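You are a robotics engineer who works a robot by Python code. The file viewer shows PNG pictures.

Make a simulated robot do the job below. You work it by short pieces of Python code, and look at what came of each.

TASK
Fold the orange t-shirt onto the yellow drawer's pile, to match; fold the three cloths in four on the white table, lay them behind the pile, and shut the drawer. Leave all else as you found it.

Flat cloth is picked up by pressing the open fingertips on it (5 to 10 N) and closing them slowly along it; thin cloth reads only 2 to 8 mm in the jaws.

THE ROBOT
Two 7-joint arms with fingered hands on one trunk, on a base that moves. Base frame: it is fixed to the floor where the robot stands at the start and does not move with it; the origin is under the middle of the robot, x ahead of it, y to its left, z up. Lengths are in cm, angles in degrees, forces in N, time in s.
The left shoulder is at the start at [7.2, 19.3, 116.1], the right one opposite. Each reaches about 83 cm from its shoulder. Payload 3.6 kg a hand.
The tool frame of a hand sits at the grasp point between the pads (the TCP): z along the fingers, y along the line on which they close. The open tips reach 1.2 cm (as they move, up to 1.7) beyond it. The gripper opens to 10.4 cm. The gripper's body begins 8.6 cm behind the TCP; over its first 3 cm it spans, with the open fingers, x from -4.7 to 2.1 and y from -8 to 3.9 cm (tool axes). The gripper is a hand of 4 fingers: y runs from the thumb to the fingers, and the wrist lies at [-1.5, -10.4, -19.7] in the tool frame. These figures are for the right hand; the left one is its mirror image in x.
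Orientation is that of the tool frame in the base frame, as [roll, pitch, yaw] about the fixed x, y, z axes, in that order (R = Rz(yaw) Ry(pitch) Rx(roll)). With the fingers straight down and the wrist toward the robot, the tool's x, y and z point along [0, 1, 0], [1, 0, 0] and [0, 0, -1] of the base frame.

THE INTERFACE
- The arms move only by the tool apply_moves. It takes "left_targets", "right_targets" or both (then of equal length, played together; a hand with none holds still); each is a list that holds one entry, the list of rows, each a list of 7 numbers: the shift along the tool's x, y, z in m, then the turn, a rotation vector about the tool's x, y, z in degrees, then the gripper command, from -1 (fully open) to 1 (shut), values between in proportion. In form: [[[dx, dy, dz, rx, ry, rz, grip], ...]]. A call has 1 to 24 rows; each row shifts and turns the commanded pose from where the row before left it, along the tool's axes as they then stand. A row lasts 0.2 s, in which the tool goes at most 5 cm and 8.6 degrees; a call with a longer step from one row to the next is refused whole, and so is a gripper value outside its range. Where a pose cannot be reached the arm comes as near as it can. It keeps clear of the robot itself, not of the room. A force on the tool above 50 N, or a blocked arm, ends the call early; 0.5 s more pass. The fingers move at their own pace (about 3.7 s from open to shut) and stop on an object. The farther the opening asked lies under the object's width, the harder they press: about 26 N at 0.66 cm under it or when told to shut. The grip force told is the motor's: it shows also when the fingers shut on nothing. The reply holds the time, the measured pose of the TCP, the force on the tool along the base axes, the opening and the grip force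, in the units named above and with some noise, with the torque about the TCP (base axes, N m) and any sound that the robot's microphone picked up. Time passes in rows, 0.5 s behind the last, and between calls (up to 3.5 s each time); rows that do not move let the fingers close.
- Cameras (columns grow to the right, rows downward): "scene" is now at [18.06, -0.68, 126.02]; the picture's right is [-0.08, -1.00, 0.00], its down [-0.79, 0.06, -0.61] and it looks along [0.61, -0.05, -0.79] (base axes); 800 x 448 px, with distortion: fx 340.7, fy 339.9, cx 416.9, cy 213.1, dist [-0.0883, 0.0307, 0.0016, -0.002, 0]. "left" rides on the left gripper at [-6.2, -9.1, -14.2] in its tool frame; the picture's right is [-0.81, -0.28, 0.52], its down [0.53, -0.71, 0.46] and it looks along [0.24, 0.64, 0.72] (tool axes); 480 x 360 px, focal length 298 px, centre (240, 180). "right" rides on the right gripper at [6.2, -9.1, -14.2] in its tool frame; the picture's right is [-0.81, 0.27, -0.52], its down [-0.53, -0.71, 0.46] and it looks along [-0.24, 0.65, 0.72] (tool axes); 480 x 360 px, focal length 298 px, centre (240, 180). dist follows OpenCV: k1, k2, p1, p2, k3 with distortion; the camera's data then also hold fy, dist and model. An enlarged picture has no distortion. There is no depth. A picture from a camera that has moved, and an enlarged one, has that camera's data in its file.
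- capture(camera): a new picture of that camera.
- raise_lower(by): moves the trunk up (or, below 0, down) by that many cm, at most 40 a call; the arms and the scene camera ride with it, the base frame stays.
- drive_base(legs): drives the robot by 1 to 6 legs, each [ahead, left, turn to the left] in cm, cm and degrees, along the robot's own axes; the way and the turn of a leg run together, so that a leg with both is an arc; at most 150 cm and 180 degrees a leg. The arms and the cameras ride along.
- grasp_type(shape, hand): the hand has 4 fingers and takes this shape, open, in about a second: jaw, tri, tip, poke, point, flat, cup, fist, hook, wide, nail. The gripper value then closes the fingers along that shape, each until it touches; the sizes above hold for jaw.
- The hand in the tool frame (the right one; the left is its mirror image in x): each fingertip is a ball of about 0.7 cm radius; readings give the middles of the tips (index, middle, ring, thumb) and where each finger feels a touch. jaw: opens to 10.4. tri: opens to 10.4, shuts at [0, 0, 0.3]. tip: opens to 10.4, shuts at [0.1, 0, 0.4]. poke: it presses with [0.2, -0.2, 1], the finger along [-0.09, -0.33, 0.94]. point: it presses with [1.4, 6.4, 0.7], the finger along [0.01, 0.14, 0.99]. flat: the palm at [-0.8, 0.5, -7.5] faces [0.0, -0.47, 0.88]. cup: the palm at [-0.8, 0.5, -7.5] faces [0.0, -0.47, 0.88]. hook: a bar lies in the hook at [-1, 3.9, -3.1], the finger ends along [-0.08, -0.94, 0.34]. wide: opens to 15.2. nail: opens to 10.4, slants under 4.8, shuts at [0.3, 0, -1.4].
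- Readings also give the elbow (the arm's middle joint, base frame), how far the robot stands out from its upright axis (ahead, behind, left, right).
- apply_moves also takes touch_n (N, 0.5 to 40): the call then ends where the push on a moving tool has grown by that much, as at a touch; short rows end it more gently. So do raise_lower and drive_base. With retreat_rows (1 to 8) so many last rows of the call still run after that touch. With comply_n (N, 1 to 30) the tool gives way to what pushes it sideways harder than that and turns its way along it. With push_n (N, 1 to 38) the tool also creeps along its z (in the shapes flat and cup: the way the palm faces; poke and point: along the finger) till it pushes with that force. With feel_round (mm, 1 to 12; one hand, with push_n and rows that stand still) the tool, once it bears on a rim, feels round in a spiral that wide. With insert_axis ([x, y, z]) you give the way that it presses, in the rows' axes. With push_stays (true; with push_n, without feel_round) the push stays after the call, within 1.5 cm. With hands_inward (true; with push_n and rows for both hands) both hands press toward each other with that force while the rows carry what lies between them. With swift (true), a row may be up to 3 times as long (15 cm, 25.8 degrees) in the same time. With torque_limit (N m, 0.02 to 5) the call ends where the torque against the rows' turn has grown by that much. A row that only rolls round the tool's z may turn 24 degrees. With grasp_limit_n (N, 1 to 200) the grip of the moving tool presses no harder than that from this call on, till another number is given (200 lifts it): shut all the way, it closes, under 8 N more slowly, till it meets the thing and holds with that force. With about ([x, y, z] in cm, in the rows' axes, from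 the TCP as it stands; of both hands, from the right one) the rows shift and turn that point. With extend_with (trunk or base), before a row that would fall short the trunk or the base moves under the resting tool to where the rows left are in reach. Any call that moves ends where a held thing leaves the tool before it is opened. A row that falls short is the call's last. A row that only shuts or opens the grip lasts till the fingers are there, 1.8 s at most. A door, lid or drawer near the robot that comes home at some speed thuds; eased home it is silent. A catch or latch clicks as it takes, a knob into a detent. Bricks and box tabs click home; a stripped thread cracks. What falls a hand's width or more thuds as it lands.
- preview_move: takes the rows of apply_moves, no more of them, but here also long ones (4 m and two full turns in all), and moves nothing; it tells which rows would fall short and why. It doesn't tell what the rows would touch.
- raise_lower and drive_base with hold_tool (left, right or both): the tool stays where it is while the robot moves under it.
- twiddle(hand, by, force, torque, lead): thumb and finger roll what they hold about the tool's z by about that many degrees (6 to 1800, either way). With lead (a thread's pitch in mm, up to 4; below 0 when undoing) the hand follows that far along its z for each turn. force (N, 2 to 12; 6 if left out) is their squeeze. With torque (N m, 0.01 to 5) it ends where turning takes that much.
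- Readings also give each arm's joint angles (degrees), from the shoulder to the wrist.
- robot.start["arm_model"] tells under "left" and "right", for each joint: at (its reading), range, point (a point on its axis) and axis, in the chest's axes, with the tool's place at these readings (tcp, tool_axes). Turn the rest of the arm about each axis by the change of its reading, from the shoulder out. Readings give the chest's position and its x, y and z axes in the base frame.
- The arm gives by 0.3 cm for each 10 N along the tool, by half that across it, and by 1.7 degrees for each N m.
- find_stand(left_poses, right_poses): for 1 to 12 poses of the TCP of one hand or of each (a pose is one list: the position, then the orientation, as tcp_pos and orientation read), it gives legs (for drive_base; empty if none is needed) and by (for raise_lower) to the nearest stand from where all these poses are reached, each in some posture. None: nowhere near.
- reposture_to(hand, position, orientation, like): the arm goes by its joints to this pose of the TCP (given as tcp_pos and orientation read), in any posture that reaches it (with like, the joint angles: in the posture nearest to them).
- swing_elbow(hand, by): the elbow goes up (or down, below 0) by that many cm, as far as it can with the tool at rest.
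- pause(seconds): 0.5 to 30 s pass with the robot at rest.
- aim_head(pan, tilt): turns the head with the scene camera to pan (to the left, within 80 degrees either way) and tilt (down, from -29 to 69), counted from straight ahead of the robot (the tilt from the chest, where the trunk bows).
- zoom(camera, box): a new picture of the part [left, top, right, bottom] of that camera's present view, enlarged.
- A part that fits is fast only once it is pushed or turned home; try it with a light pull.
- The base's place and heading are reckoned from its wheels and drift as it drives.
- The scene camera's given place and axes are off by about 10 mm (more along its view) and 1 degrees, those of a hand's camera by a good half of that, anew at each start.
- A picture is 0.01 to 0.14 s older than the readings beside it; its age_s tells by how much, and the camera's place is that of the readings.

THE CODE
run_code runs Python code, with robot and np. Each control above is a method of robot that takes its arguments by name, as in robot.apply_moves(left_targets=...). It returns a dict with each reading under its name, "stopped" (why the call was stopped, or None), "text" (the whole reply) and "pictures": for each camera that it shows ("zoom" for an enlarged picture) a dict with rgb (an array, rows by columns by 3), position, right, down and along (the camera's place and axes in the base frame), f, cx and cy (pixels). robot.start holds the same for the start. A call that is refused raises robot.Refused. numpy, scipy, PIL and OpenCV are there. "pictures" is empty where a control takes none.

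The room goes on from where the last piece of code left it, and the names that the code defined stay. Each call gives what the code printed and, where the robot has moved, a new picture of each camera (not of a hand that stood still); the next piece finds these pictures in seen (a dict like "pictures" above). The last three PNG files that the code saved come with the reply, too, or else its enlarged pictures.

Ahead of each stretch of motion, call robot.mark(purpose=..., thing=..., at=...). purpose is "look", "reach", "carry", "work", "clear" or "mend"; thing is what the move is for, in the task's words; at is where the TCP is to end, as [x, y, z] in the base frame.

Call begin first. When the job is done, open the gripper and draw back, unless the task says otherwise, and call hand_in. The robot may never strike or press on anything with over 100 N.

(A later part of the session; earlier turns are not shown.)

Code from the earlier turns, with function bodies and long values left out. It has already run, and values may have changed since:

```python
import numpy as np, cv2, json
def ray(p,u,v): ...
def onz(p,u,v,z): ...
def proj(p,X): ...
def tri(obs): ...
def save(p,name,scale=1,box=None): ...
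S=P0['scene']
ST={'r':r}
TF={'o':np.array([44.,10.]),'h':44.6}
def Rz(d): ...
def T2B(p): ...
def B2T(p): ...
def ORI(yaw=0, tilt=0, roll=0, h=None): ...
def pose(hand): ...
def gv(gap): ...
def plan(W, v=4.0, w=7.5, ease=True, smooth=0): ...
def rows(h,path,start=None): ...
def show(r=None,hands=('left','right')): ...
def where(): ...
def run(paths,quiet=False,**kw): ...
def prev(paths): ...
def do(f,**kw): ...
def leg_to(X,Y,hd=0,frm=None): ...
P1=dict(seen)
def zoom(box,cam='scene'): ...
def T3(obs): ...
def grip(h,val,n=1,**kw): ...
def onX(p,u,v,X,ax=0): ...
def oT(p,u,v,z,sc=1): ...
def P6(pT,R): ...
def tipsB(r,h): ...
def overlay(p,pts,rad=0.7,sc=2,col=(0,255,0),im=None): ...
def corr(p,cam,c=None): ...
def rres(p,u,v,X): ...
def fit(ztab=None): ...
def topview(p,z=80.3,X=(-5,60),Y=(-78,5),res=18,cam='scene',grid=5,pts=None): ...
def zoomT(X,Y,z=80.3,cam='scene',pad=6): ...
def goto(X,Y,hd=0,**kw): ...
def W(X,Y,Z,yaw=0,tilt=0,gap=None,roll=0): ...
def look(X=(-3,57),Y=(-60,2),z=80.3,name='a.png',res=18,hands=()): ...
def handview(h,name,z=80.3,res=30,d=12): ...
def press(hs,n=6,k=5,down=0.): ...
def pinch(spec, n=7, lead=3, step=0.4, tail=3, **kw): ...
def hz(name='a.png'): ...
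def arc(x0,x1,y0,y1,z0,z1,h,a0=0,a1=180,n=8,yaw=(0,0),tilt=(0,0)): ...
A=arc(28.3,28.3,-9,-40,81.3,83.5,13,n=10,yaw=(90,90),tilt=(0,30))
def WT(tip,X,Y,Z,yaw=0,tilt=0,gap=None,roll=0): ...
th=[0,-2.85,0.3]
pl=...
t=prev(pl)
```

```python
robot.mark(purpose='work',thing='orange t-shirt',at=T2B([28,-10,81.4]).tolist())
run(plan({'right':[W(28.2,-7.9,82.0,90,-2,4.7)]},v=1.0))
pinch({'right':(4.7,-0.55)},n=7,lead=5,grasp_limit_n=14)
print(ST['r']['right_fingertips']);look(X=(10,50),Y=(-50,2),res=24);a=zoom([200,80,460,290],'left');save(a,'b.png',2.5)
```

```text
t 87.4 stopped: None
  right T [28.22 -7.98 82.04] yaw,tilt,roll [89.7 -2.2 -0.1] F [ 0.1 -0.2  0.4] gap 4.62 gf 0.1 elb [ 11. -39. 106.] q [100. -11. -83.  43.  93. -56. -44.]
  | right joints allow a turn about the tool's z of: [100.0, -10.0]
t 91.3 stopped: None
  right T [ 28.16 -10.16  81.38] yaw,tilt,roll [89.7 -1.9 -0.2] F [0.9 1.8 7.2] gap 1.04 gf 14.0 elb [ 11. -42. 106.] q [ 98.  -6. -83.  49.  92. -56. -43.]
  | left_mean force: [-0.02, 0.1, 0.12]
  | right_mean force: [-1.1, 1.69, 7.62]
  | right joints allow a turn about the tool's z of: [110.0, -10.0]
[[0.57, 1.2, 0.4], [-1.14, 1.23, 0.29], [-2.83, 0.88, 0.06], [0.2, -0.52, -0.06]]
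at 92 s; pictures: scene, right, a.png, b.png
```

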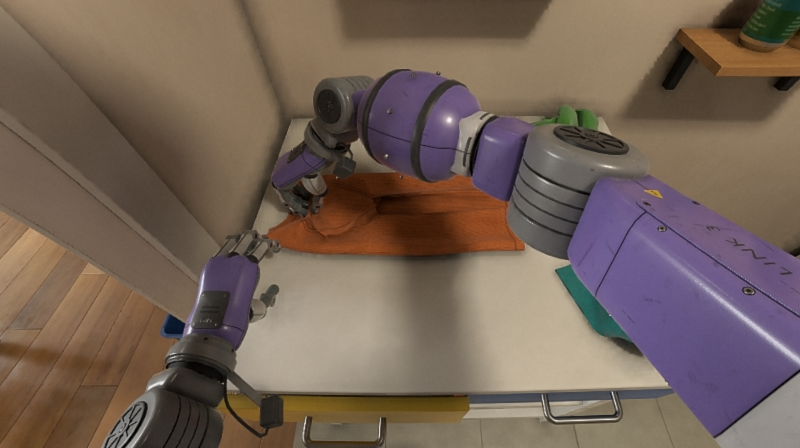

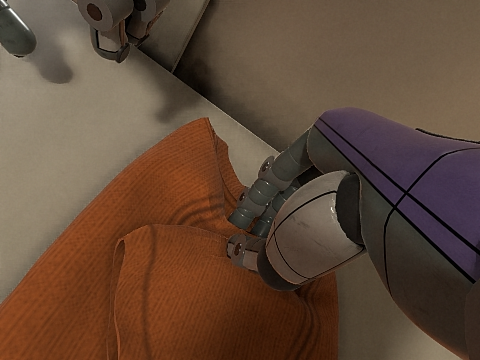

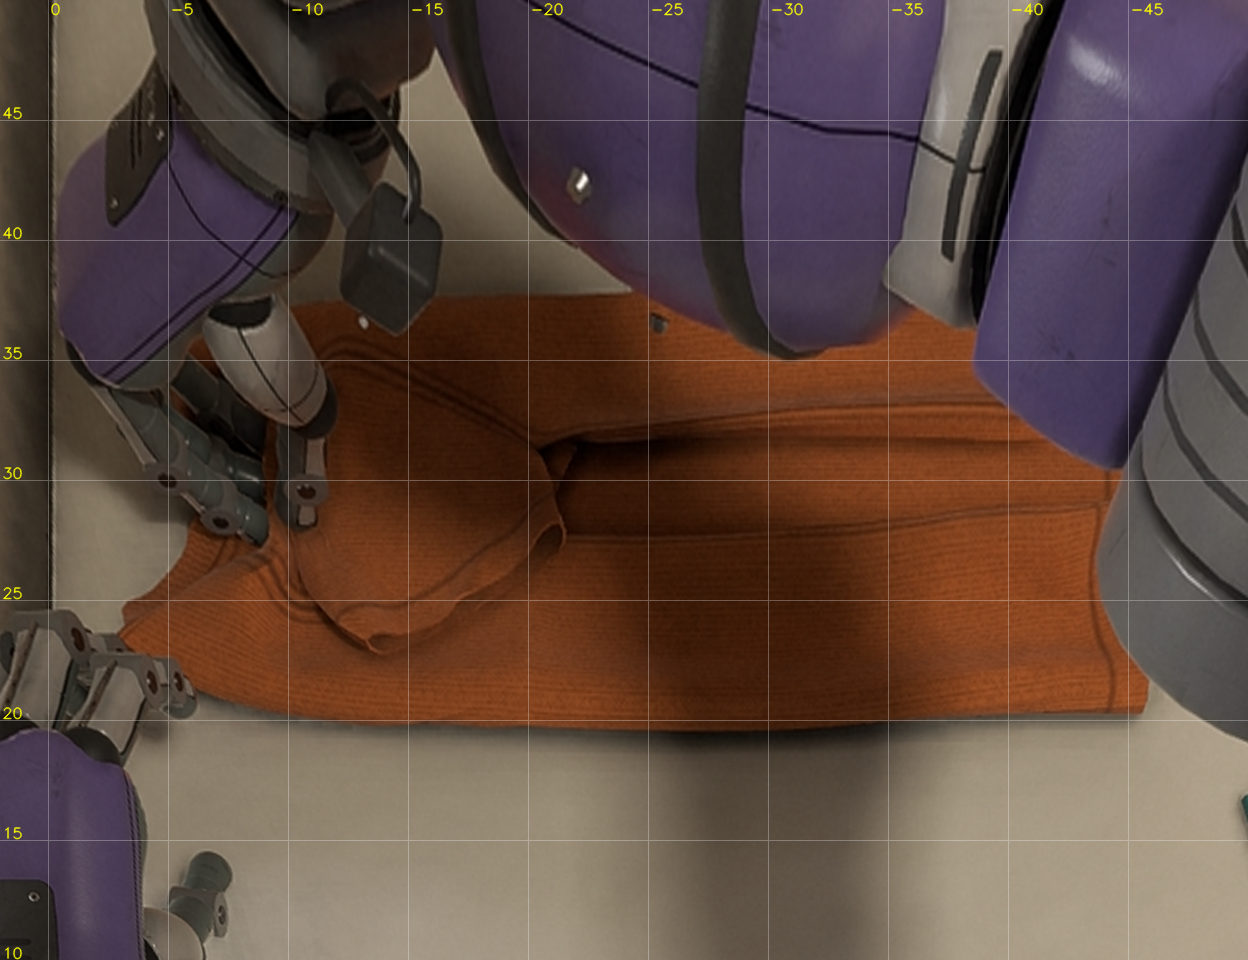

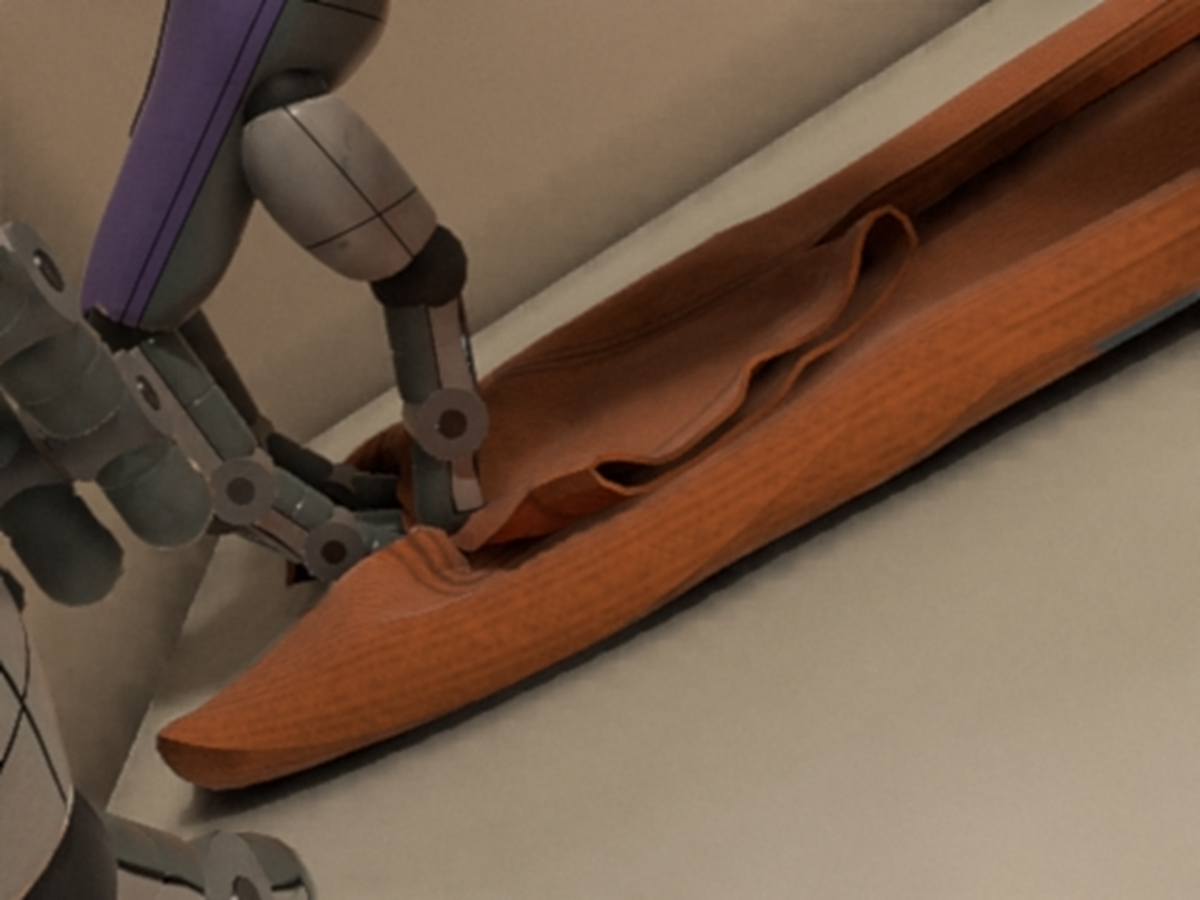

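```python
robot.mark(purpose='work',thing='orange t-shirt',at=T2B([28.4,-36.8,84]).tolist())
def half(a0,a1,n=8,y0=-10.16,y1=-37.0,h=12.5,x=28.2,z1=84.2):
    o=[]
    for a in np.linspace(a0,a1,n+1)[1:]:
        s=(1-np.cos(np.radians(a)))/2
        o.append(W(x,y0+(y1-y0)*s,81.4+(z1-81.4)*s+h*np.sin(np.radians(a)),90,-2+37*min(1,a/100)))
    return o
run(plan({'right':half(0,105)},v=2.0))
look(X=(10,50),Y=(-55,2),res=24);a=zoom([160,0,480,260],'left');save(a,'b.png',2.5)
```

```text
t 94.8 stopped: None
  right T [ 28.22 -27.17  94.96] yaw,tilt,roll [90.  34.4  0. ] F [-0.2 -0.8  0.8] gap 0.6 gf 13.7 elb [  6. -63. 102.] q [ 85.  33. -56.  83. 121. -58. -66.]
  | right joints allow a turn about the tool's z of: [30.0, -120.0]
at 96 s; pictures: scene, right, a.png, b.png
```

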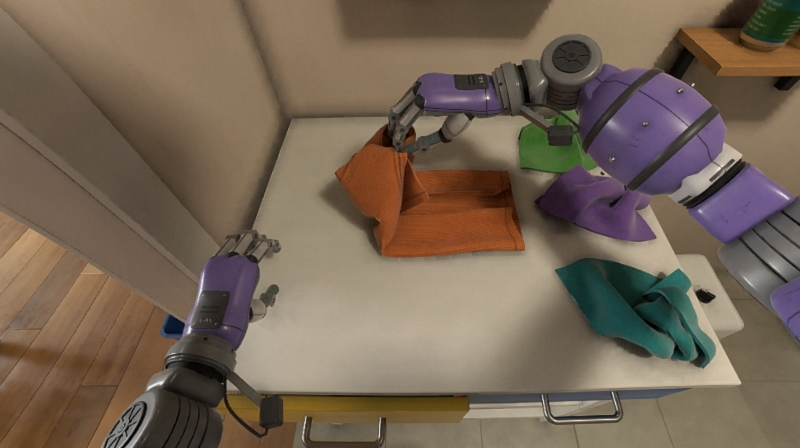

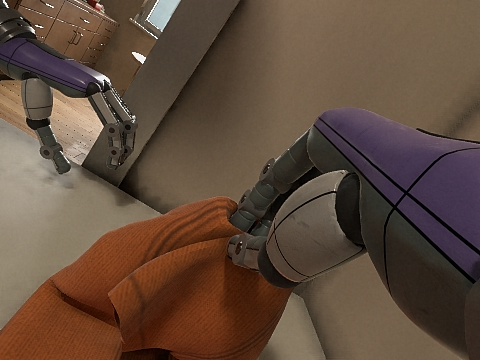

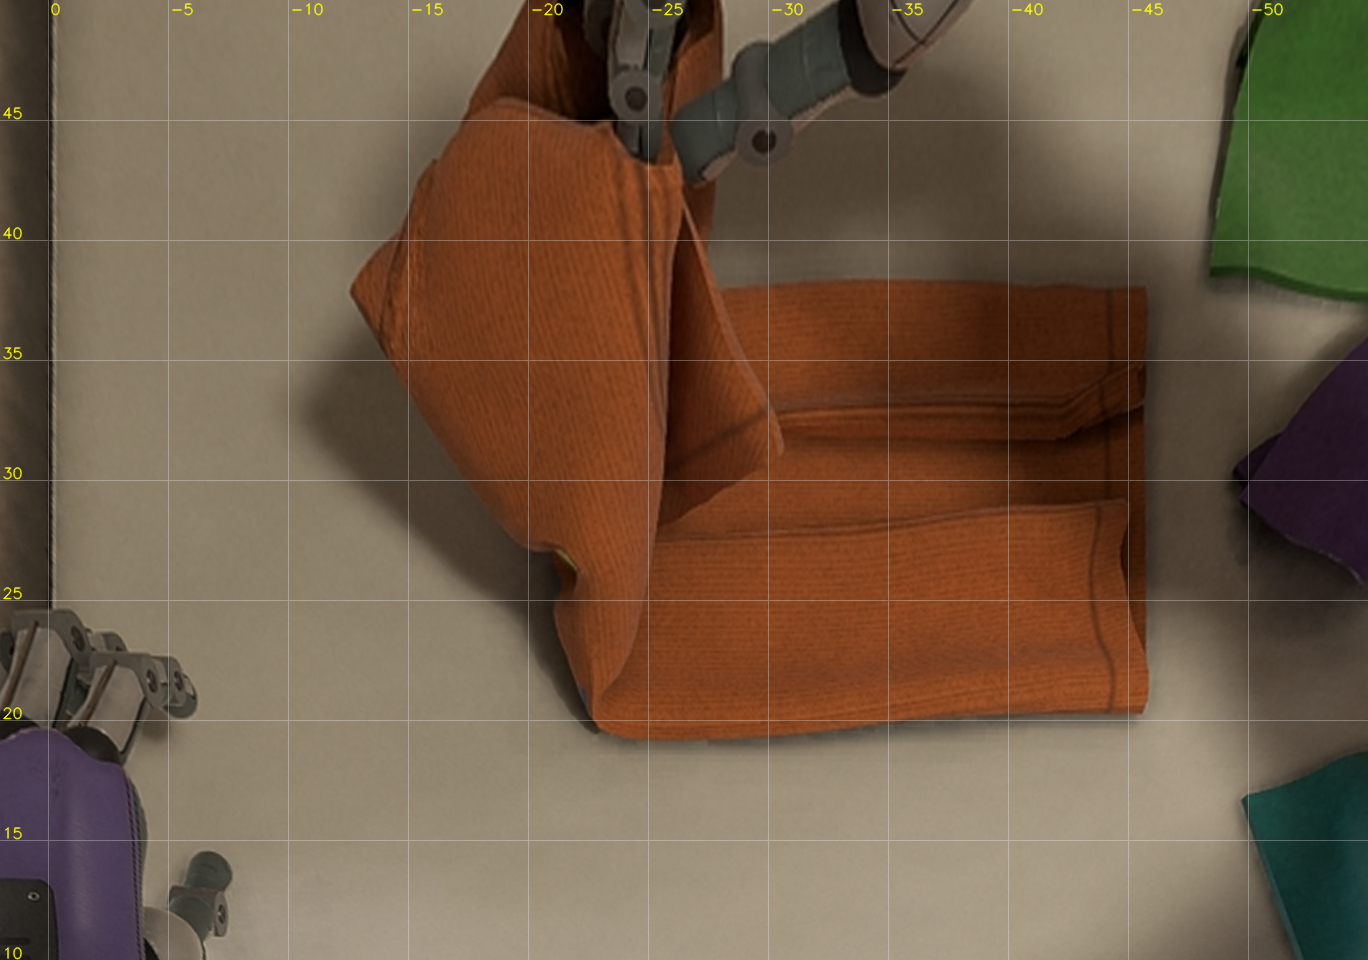

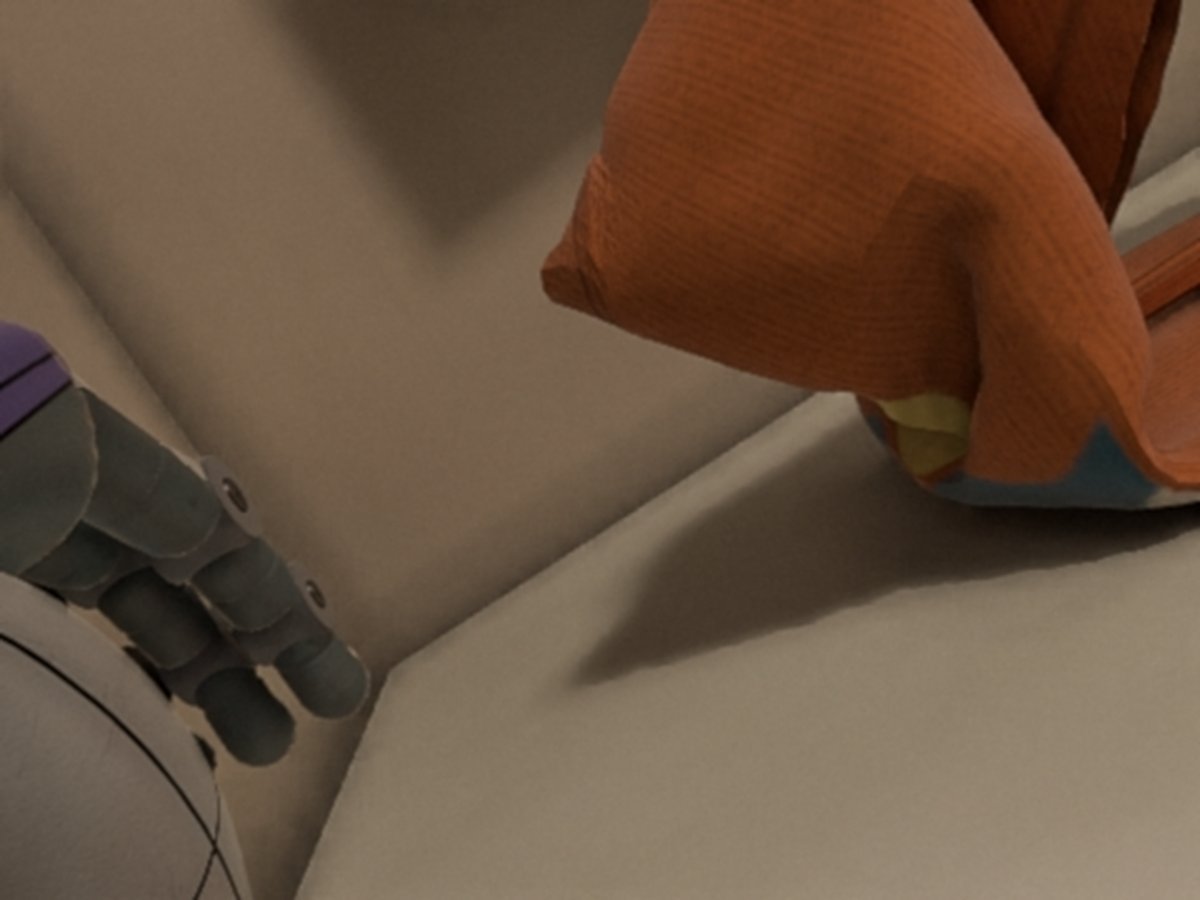

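```python
c=zoom([310,90,540,270]);save(c,'a.png',2)
a=robot.capture(camera='left')['pictures']['left'];save(a,'b.png',2.5)
b=zoom([0,160,330,360],'right');save(b,'c.png',2.5)
print(ST['r']['right_fingertips'])
```

```text
[[0.48, 1.18, 0.35], [-1.17, 0.96, 0.42], [-2.71, 0.43, -0.05], [0.08, -0.55, 0.13]]
at 97 s; pictures: a.png, b.png, c.png
```

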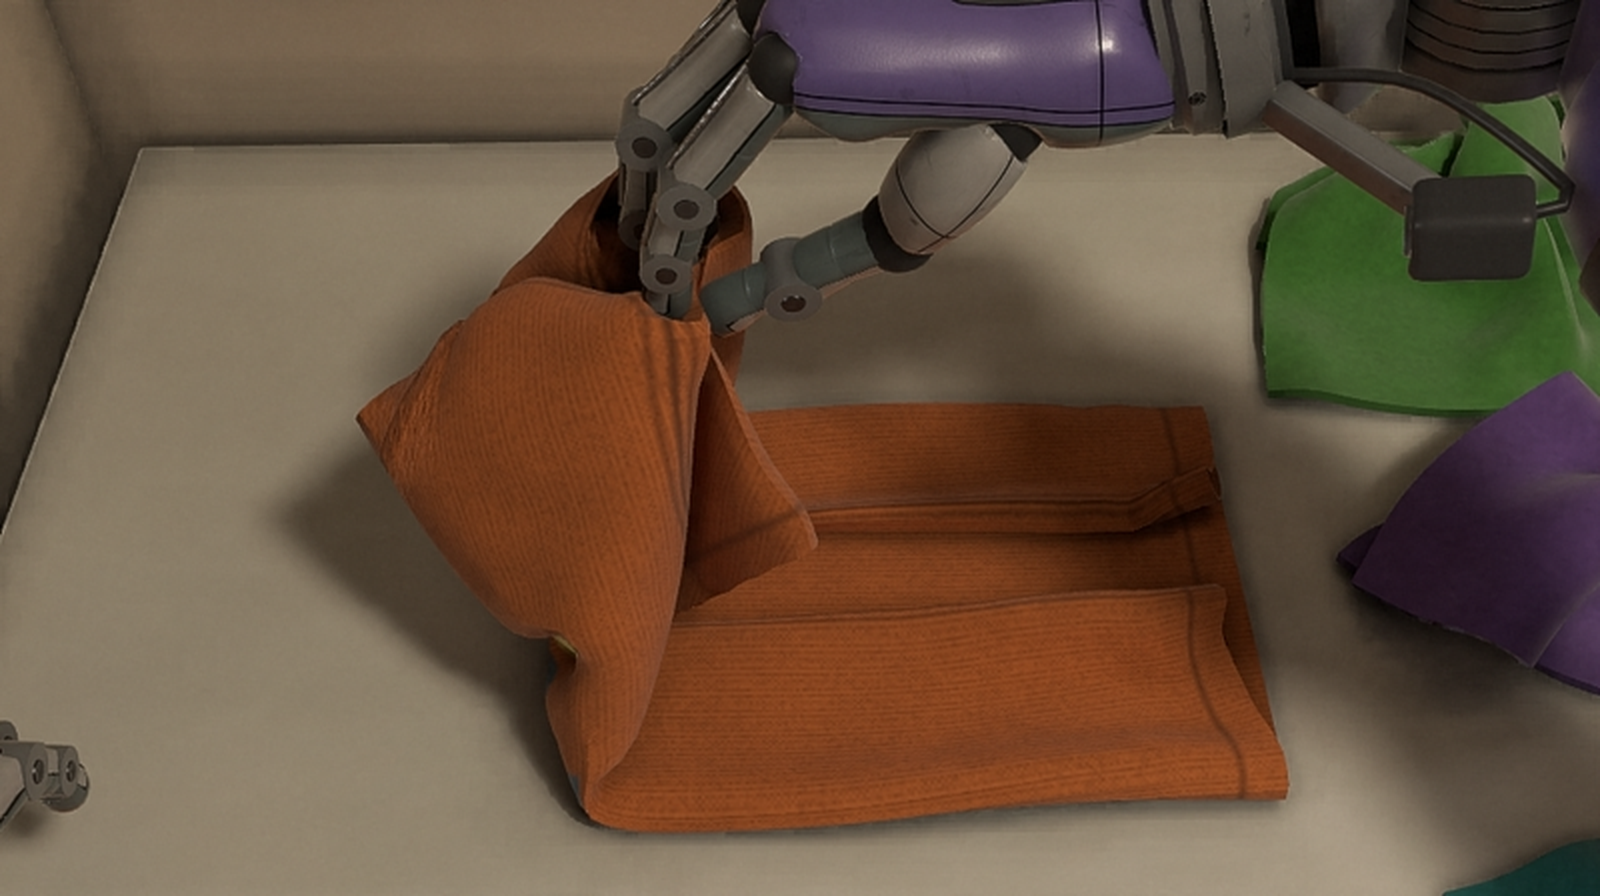

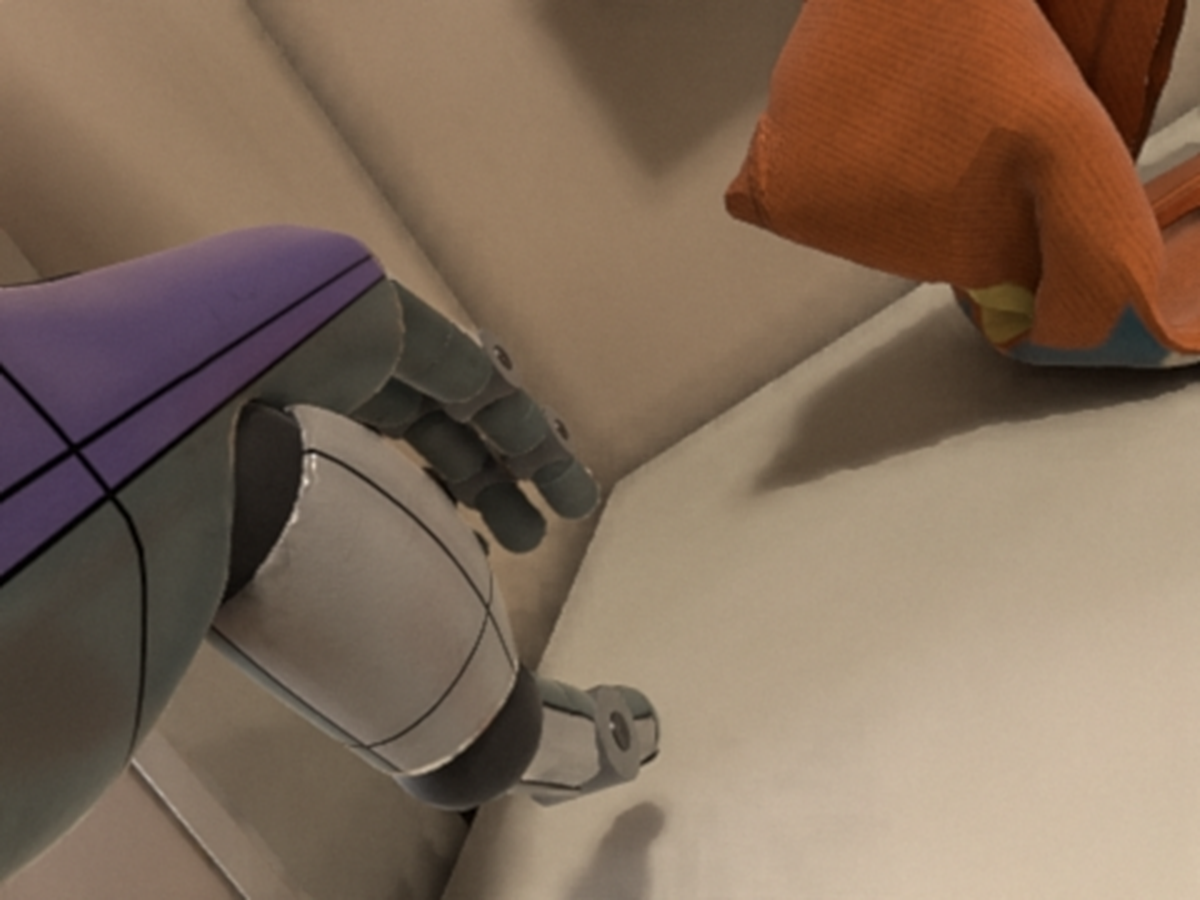

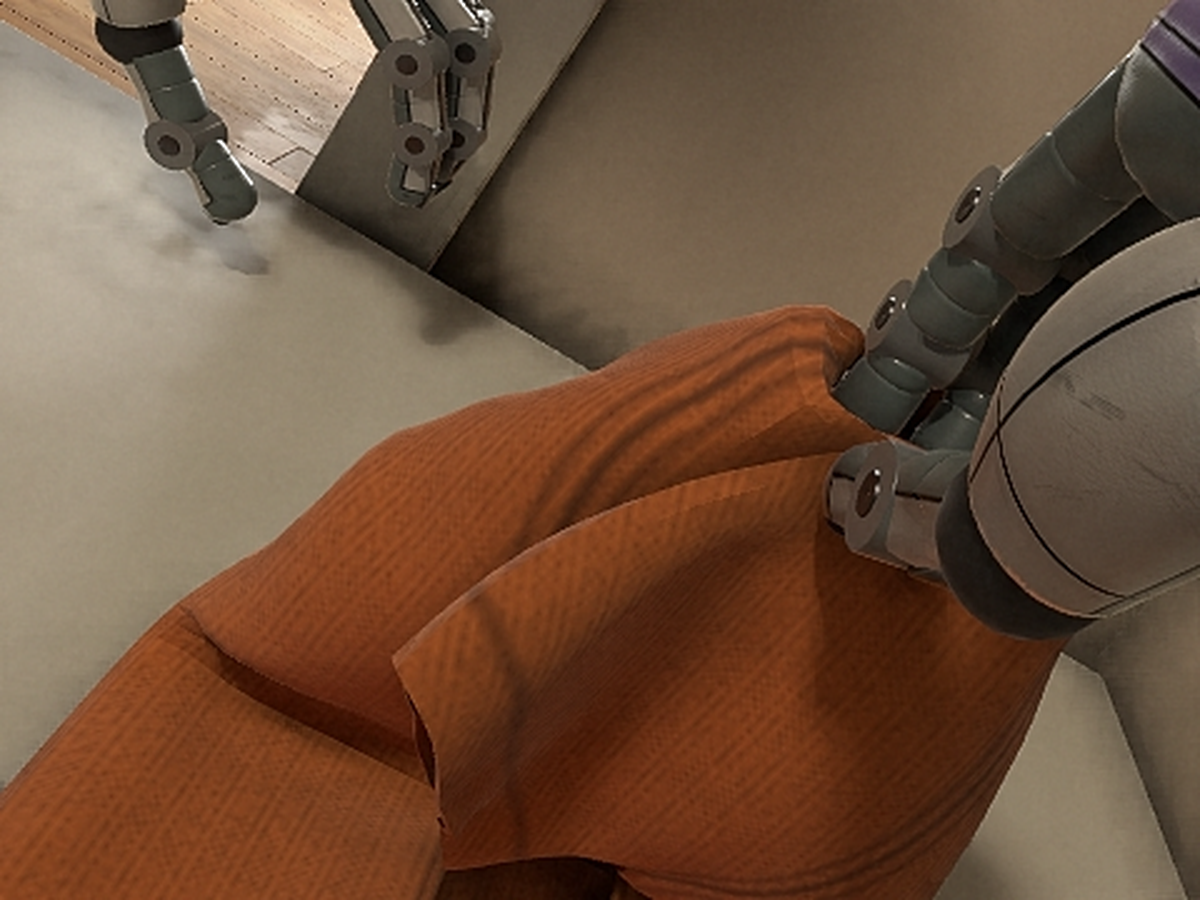

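```python
cs=corr(c,'scene');al=corr(a,'left')
print('near corner',T3([(cs,358/2,417/2),(al,726/2.5,203/2.5)]))
print('collar seam top',T3([(cs,462/2,322/2),(al,765/2.5,117/2.5)]))
print('dent',T3([(cs,572/2,655/2),(al,1030/2.5,325/2.5)]))
print('blue',T3([(cs,573/2,778/2),(al,1130/2.5,308/2.5)]))
```

```text
near corner (array([ 27.36, -16.48,  91.11]), [0.06, 0.06])
collar seam top (array([ 29.5 , -19.6 ,  92.98]), [0.03, 0.03])
dent (array([ 24.98, -22.19,  82.01]), [0.08, 0.08])
blue (array([ 19.75, -22.72,  82.52]), [0.18, 0.18])
at 97 s; pictures: none, as the robot has not moved
```

```python
robot.mark(purpose='mend',thing='orange t-shirt',at=T2B([28.2,-10.2,82]).tolist())
def halfb(a0,a1,n=8):
    o=[]
    for a in np.linspace(a0,a1,n+1)[1:]:
        s=(1-np.cos(np.radians(a)))/2
        o.append(W(28.2,-10.0+(-27.0)*s,81.4+2.8*s+13*np.sin(np.radians(a)),90,-2+36*max(0,(a-20)/85)))
    return o
run(plan({'right':halfb(105,18)},v=2.0))
look(X=(10,50),Y=(-55,2),res=24);a=zoom([160,60,480,300],'left');save(a,'b.png',2.5)
```

```text
t 100.4 stopped: None
  right T [ 28.18 -10.59  85.55] yaw,tilt,roll [90.3 -1.8  0.1] F [-0.1 -0.2  0.5] gap 0.6 gf 13.9 elb [ 12. -43. 108.] q [102.  -4. -82.  55.  93. -59. -40.]
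  | right joints allow a turn about the tool's z of: [120.0, -20.0]
at 100 s; pictures: scene, right, a.png, b.png
```

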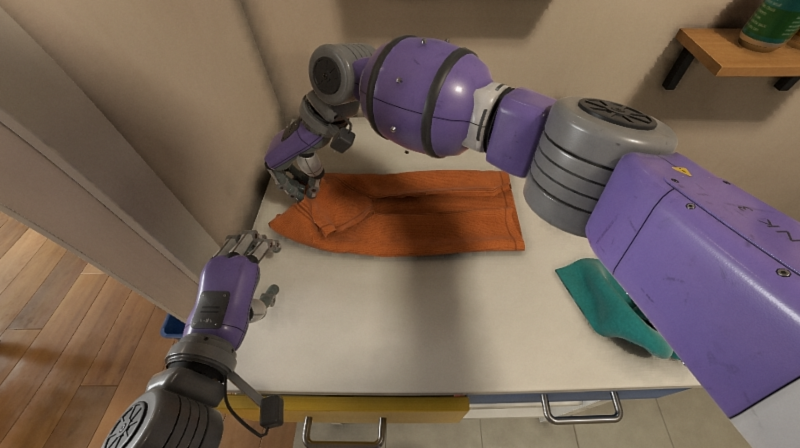

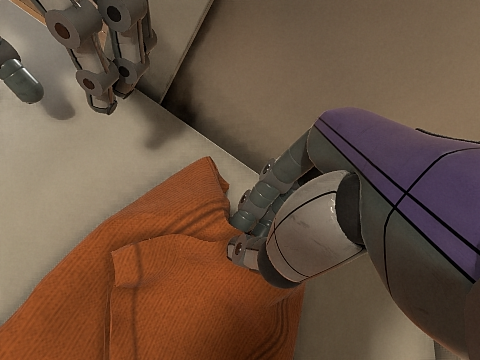

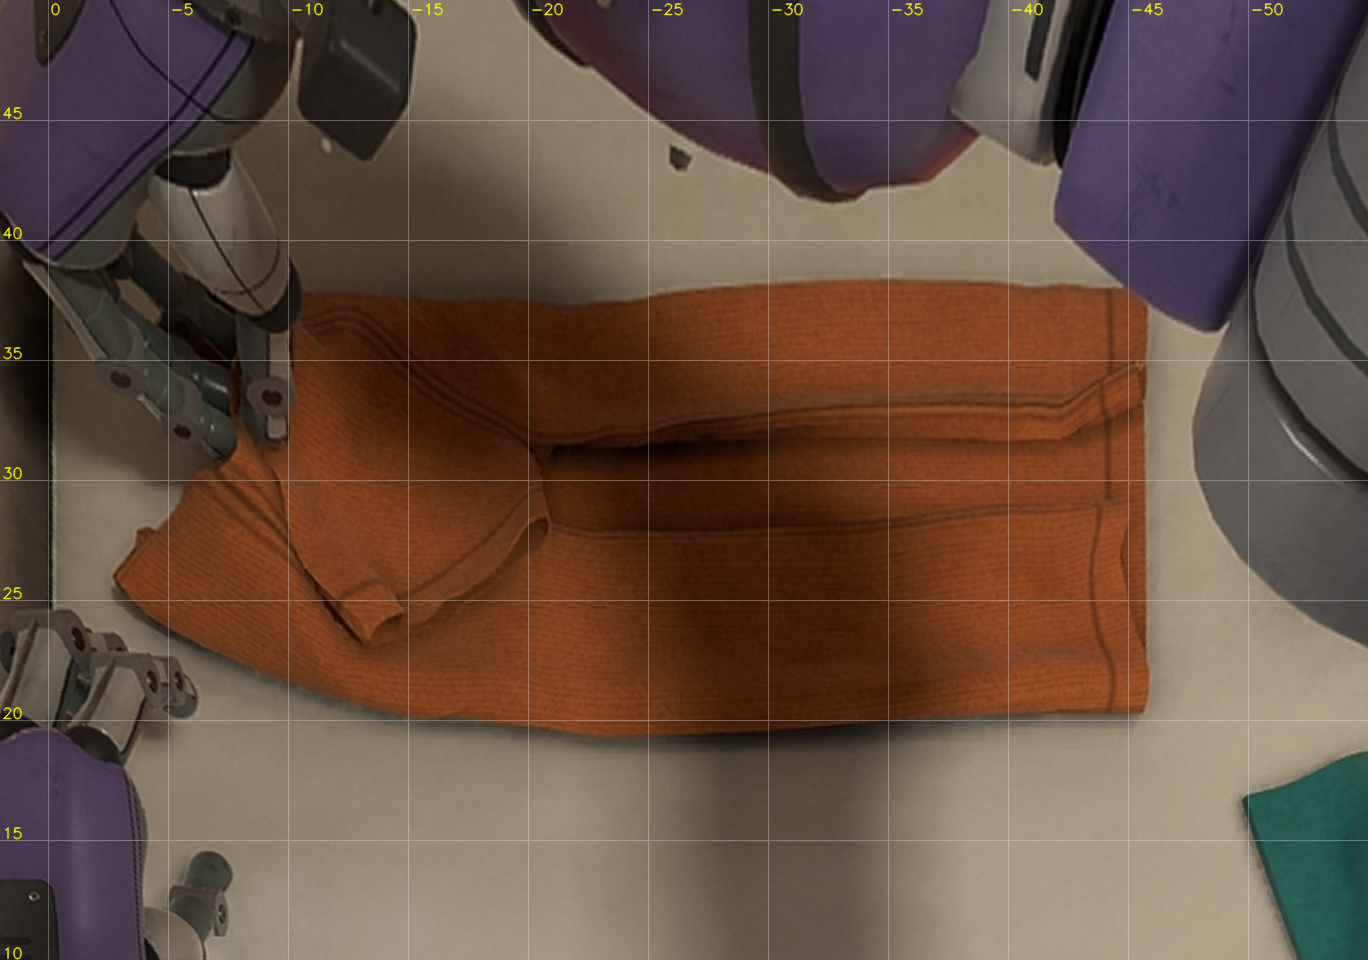

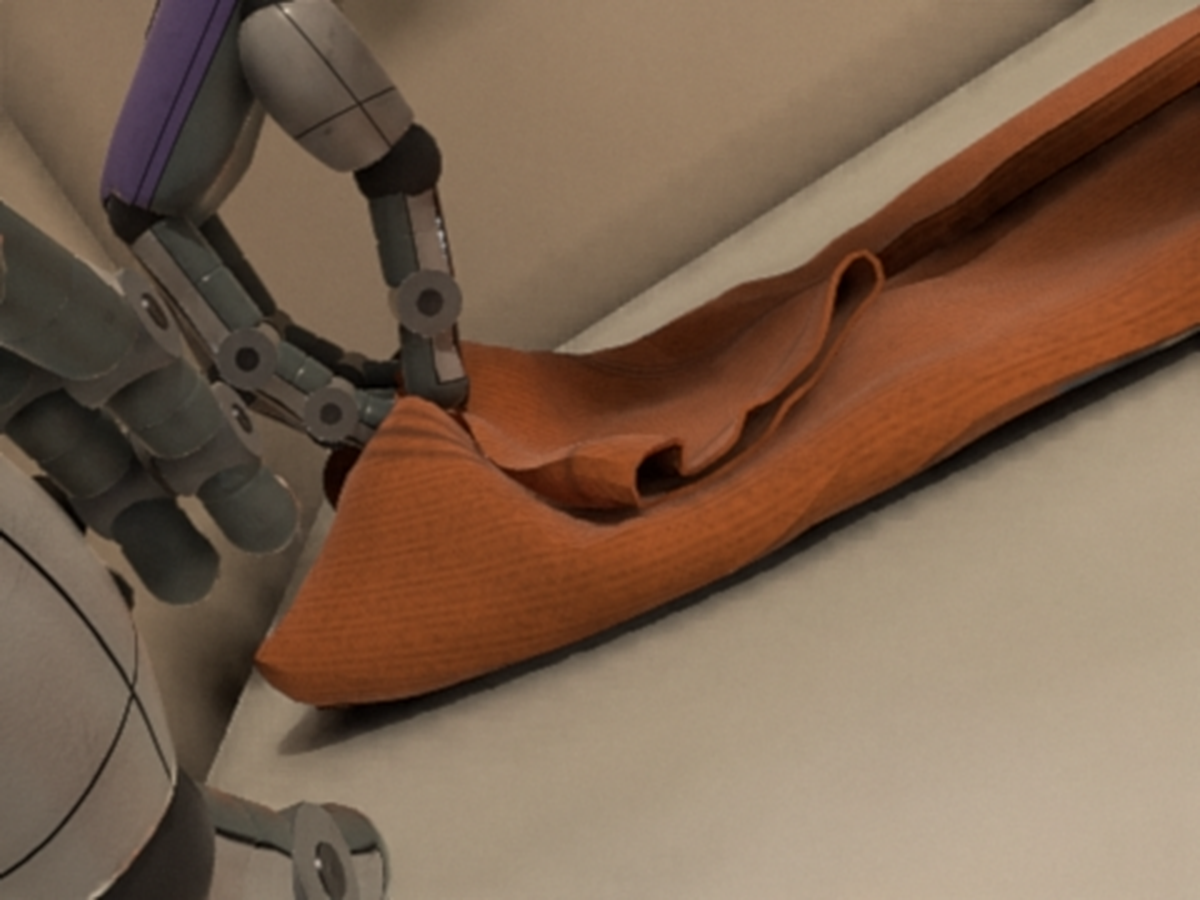

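```python
run(plan({'right':[W(28.2,-10.2,83.3,90,-2),W(28.2,-10.2,81.65,90,-2)]},v=1.3))
o=[W(28.2,-10.2+0.55*(g-0.6),81.6,90,-2,g) for g in np.arange(1.4,5.5,0.5)]
o+=[W(28.2,-7.55,81.6,90,-2,5.4),W(28.2,-7.5,82.3,90,-2,5.4),W(28.5,-7.5,83.8,90,-1,5.4),W(29.5,-7.3,85.3,90,0,5),W(31.5,-7,86,90,0,4.3),W(33.2,-6.8,86,90,0,3.6),W(34,-6.8,86,90,0,3.2)]
run({'right':o})
look(X=(10,50),Y=(-55,2),res=24);a=zoom([160,60,480,300],'left');save(a,'b.png',2.5);handview('right','c.png');
```

```text
t 101.8 stopped: None
  right T [ 28.22 -10.18  81.79] yaw,tilt,roll [89.8 -1.7  0. ] F [-0.2 -0.4  3.2] gap 0.6 gf 14.3 elb [ 11. -42. 106.] q [ 99.  -6. -84.  50.  94. -56. -43.]
  | right joints allow a turn about the tool's z of: [110.0, -10.0]
t 105.4 stopped: None
  right T [31.65 -7.13 85.87] yaw,tilt,roll [89.8 -0.4  0. ] F [ 0.1 -0.2  0.2] gap 3.68 gf 0.0 elb [  9. -33. 110.] q [105. -23. -75.  15.  99. -62. -62.]
  | right hand out of reach, approached as far as the arm can: row 15 (row 15: joint 2 at its end (1 is at the shoulder); short by 1.6 cm and 0.0 degrees)
  | right joints allow a turn about the tool's z of: [0.0, 0.0]
at 105 s; pictures: scene, right, a.png, b.png, c.png
```

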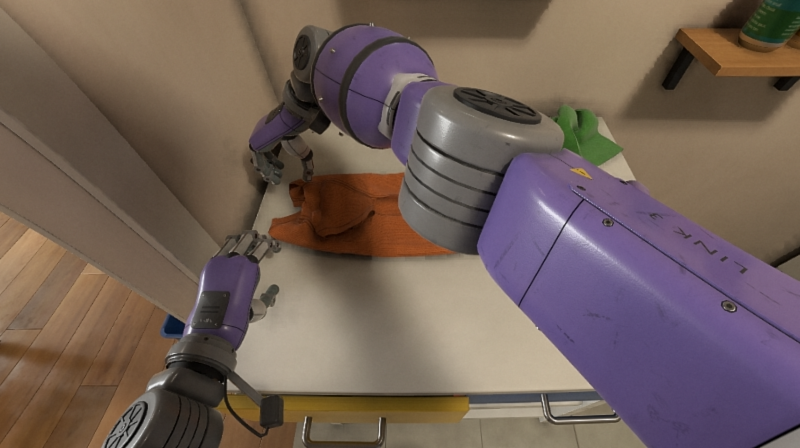

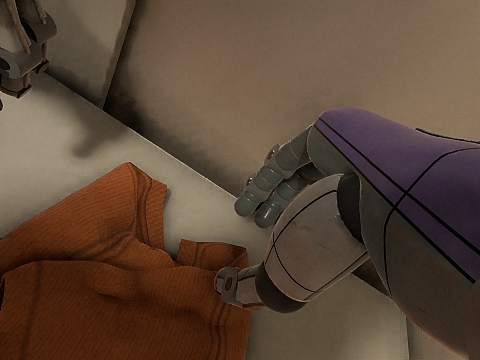

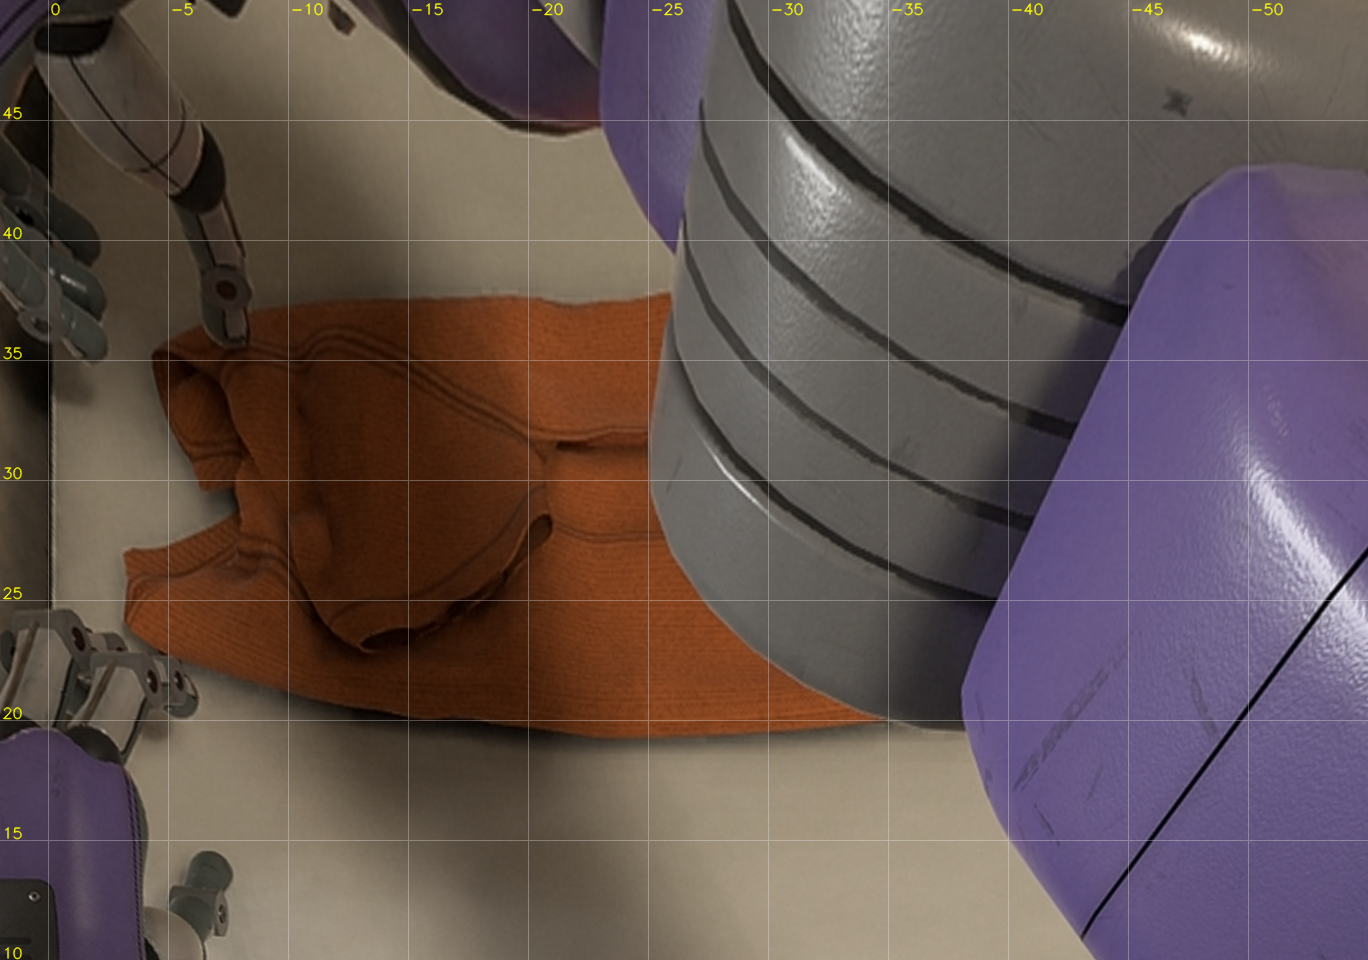

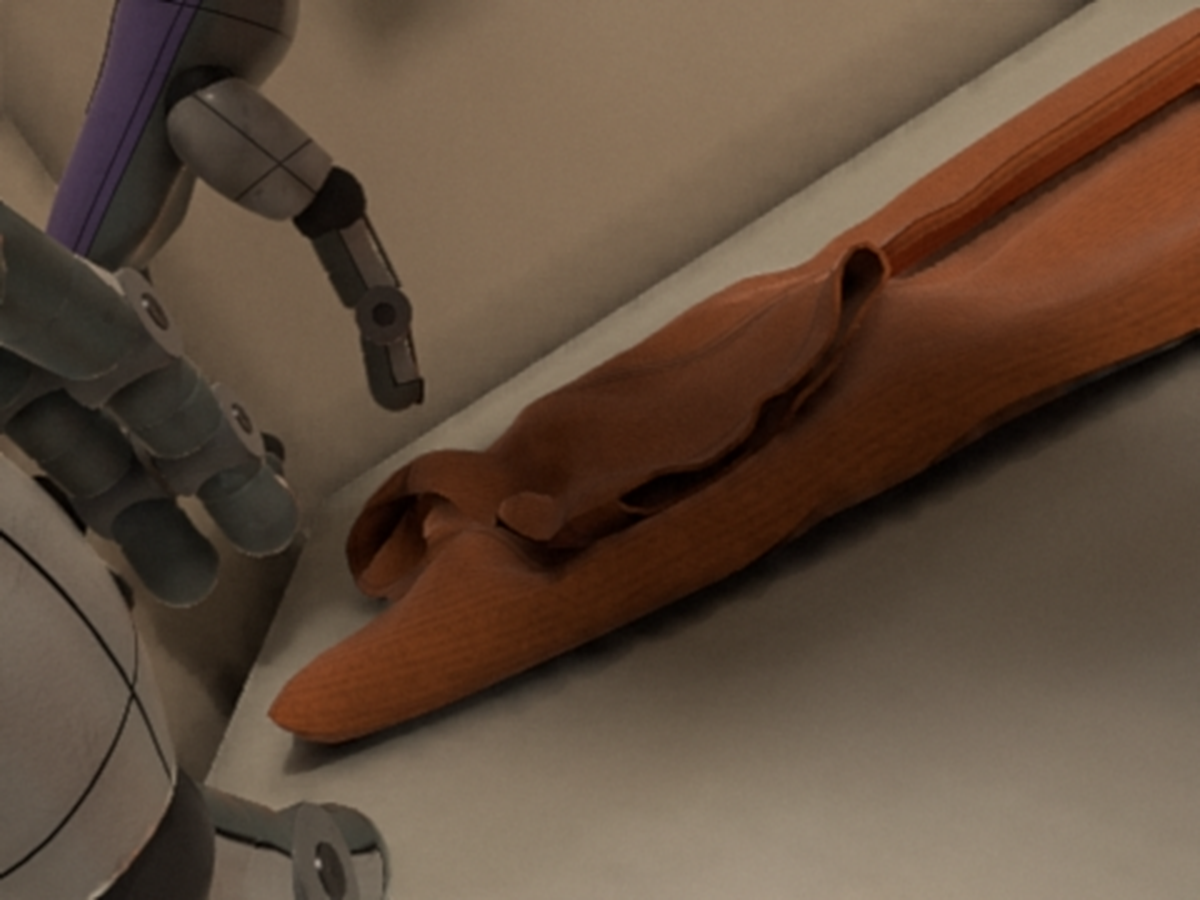

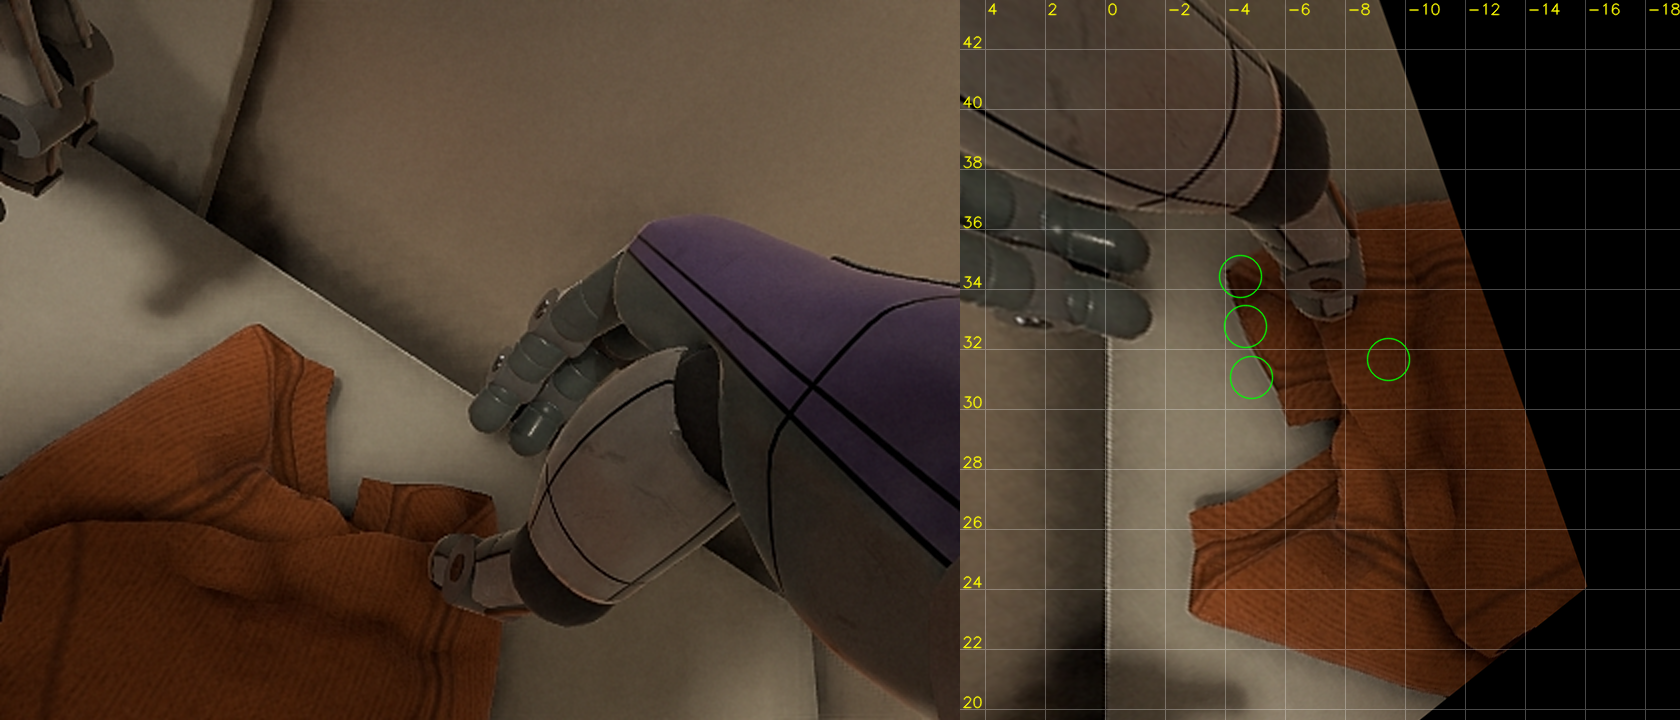

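```python
PR=robot.capture(camera='right')['pictures']['right'];PS=robot.capture(camera='scene')['pictures']['scene']
def xy2(obs):
    A=np.zeros((2,2));b=np.zeros(2)
    for cam,p,u,v in obs:
        o,d=ray(corr(p,cam),u,v);o=B2T(o)[:2];d=(Rz(-TF['h'])@d)[:2];d/=np.linalg.norm(d)
        M=np.eye(2)-np.outer(d,d);A+=M;b+=M@o
    return np.linalg.solve(A,b)
save(PS,'a.png',2);save(PR,'b.png',2.5)
print('room corner',xy2([('scene',P1['scene'],306,60),('right',PR,398,290)]),xy2([('scene',P1['scene'],306,60),('scene',S,792/2,20/2)]))
for nm,pp,uv in [('P1',P1['scene'],[(306,60),(300,10),(280,200),(215,30),(270,222),(180,30),(100,30)]),('now',PS,[(270,90),(240,10),(215,195),(70,20),(200,215),(20,60)])]:
    for u,v in uv:
        print(nm,(u,v),[onX(corr(pp,'scene'),u,v,Y,1) for Y in (1,2)])
for u,v in [(115,40),(103,108),(398,290)]: print([onX(corr(PR,'right'),u,v,Y,1) for Y in (0.5,1,2)])
```

```text
room corner [51.56  0.13] [  0.33 -16.74]
P1 (306, 60) [array([54.2 ,  1.  , 94.48]), array([57.24,  2.  , 93.32])]
P1 (300, 10) [array([ 58.36,   1.  , 105.49]), array([ 61.53,   2.  , 104.71])]
P1 (280, 200) [array([16.33,  1.  , 79.96]), array([18.08,  2.  , 78.31])]
P1 (215, 30) [array([ 16.95,   1.  , 113.5 ]), array([ 18.72,   2.  , 112.99])]
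P1 (270, 222) [array([ 9.7 ,  1.  , 80.33]), array([11.22,  2.  , 78.7 ])]
P1 (180, 30) [array([  9.2,   1. , 115.9]), array([ 10.7 ,   2.  , 115.48])]
P1 (100, 30) [array([ -2.03,   1.  , 119.32]), array([ -0.91,   2.  , 119.01])]
now (270, 90) [array([52.4 ,  1.  , 89.48]), array([54.4 ,  2.  , 88.22])]
now (240, 10) [array([ 52.67,   1.  , 104.79]), array([ 54.67,   2.  , 104.05])]
now (215, 195) [array([23.81,  1.  , 90.59]), array([24.86,  2.  , 89.36])]
now (70, 20) [array([ 22.4 ,   1.  , 115.77]), array([ 23.4 ,   2.  , 115.38])]
now (200, 215) [array([19.4,  1. , 91.6]), array([20.3 ,  2.  , 90.41])]
now (20, 60) [array([ 16.28,   1.  , 115.37]), array([ 17.08,   2.  , 114.97])]
[array([18.61,  0.5 , 86.4 ]), array([18.41,  1.  , 85.97]), array([18.01,  2.  , 85.13])]
[array([19.11,  0.5 , 79.94]), array([18.92,  1.  , 79.32]), array([18.55,  2.  , 78.09])]
[array([52.17,  0.5 , 81.31]), array([52.99,  1.  , 80.73]), array([54.62,  2.  , 79.57])]
at 105 s; pictures: a.png, b.png
```

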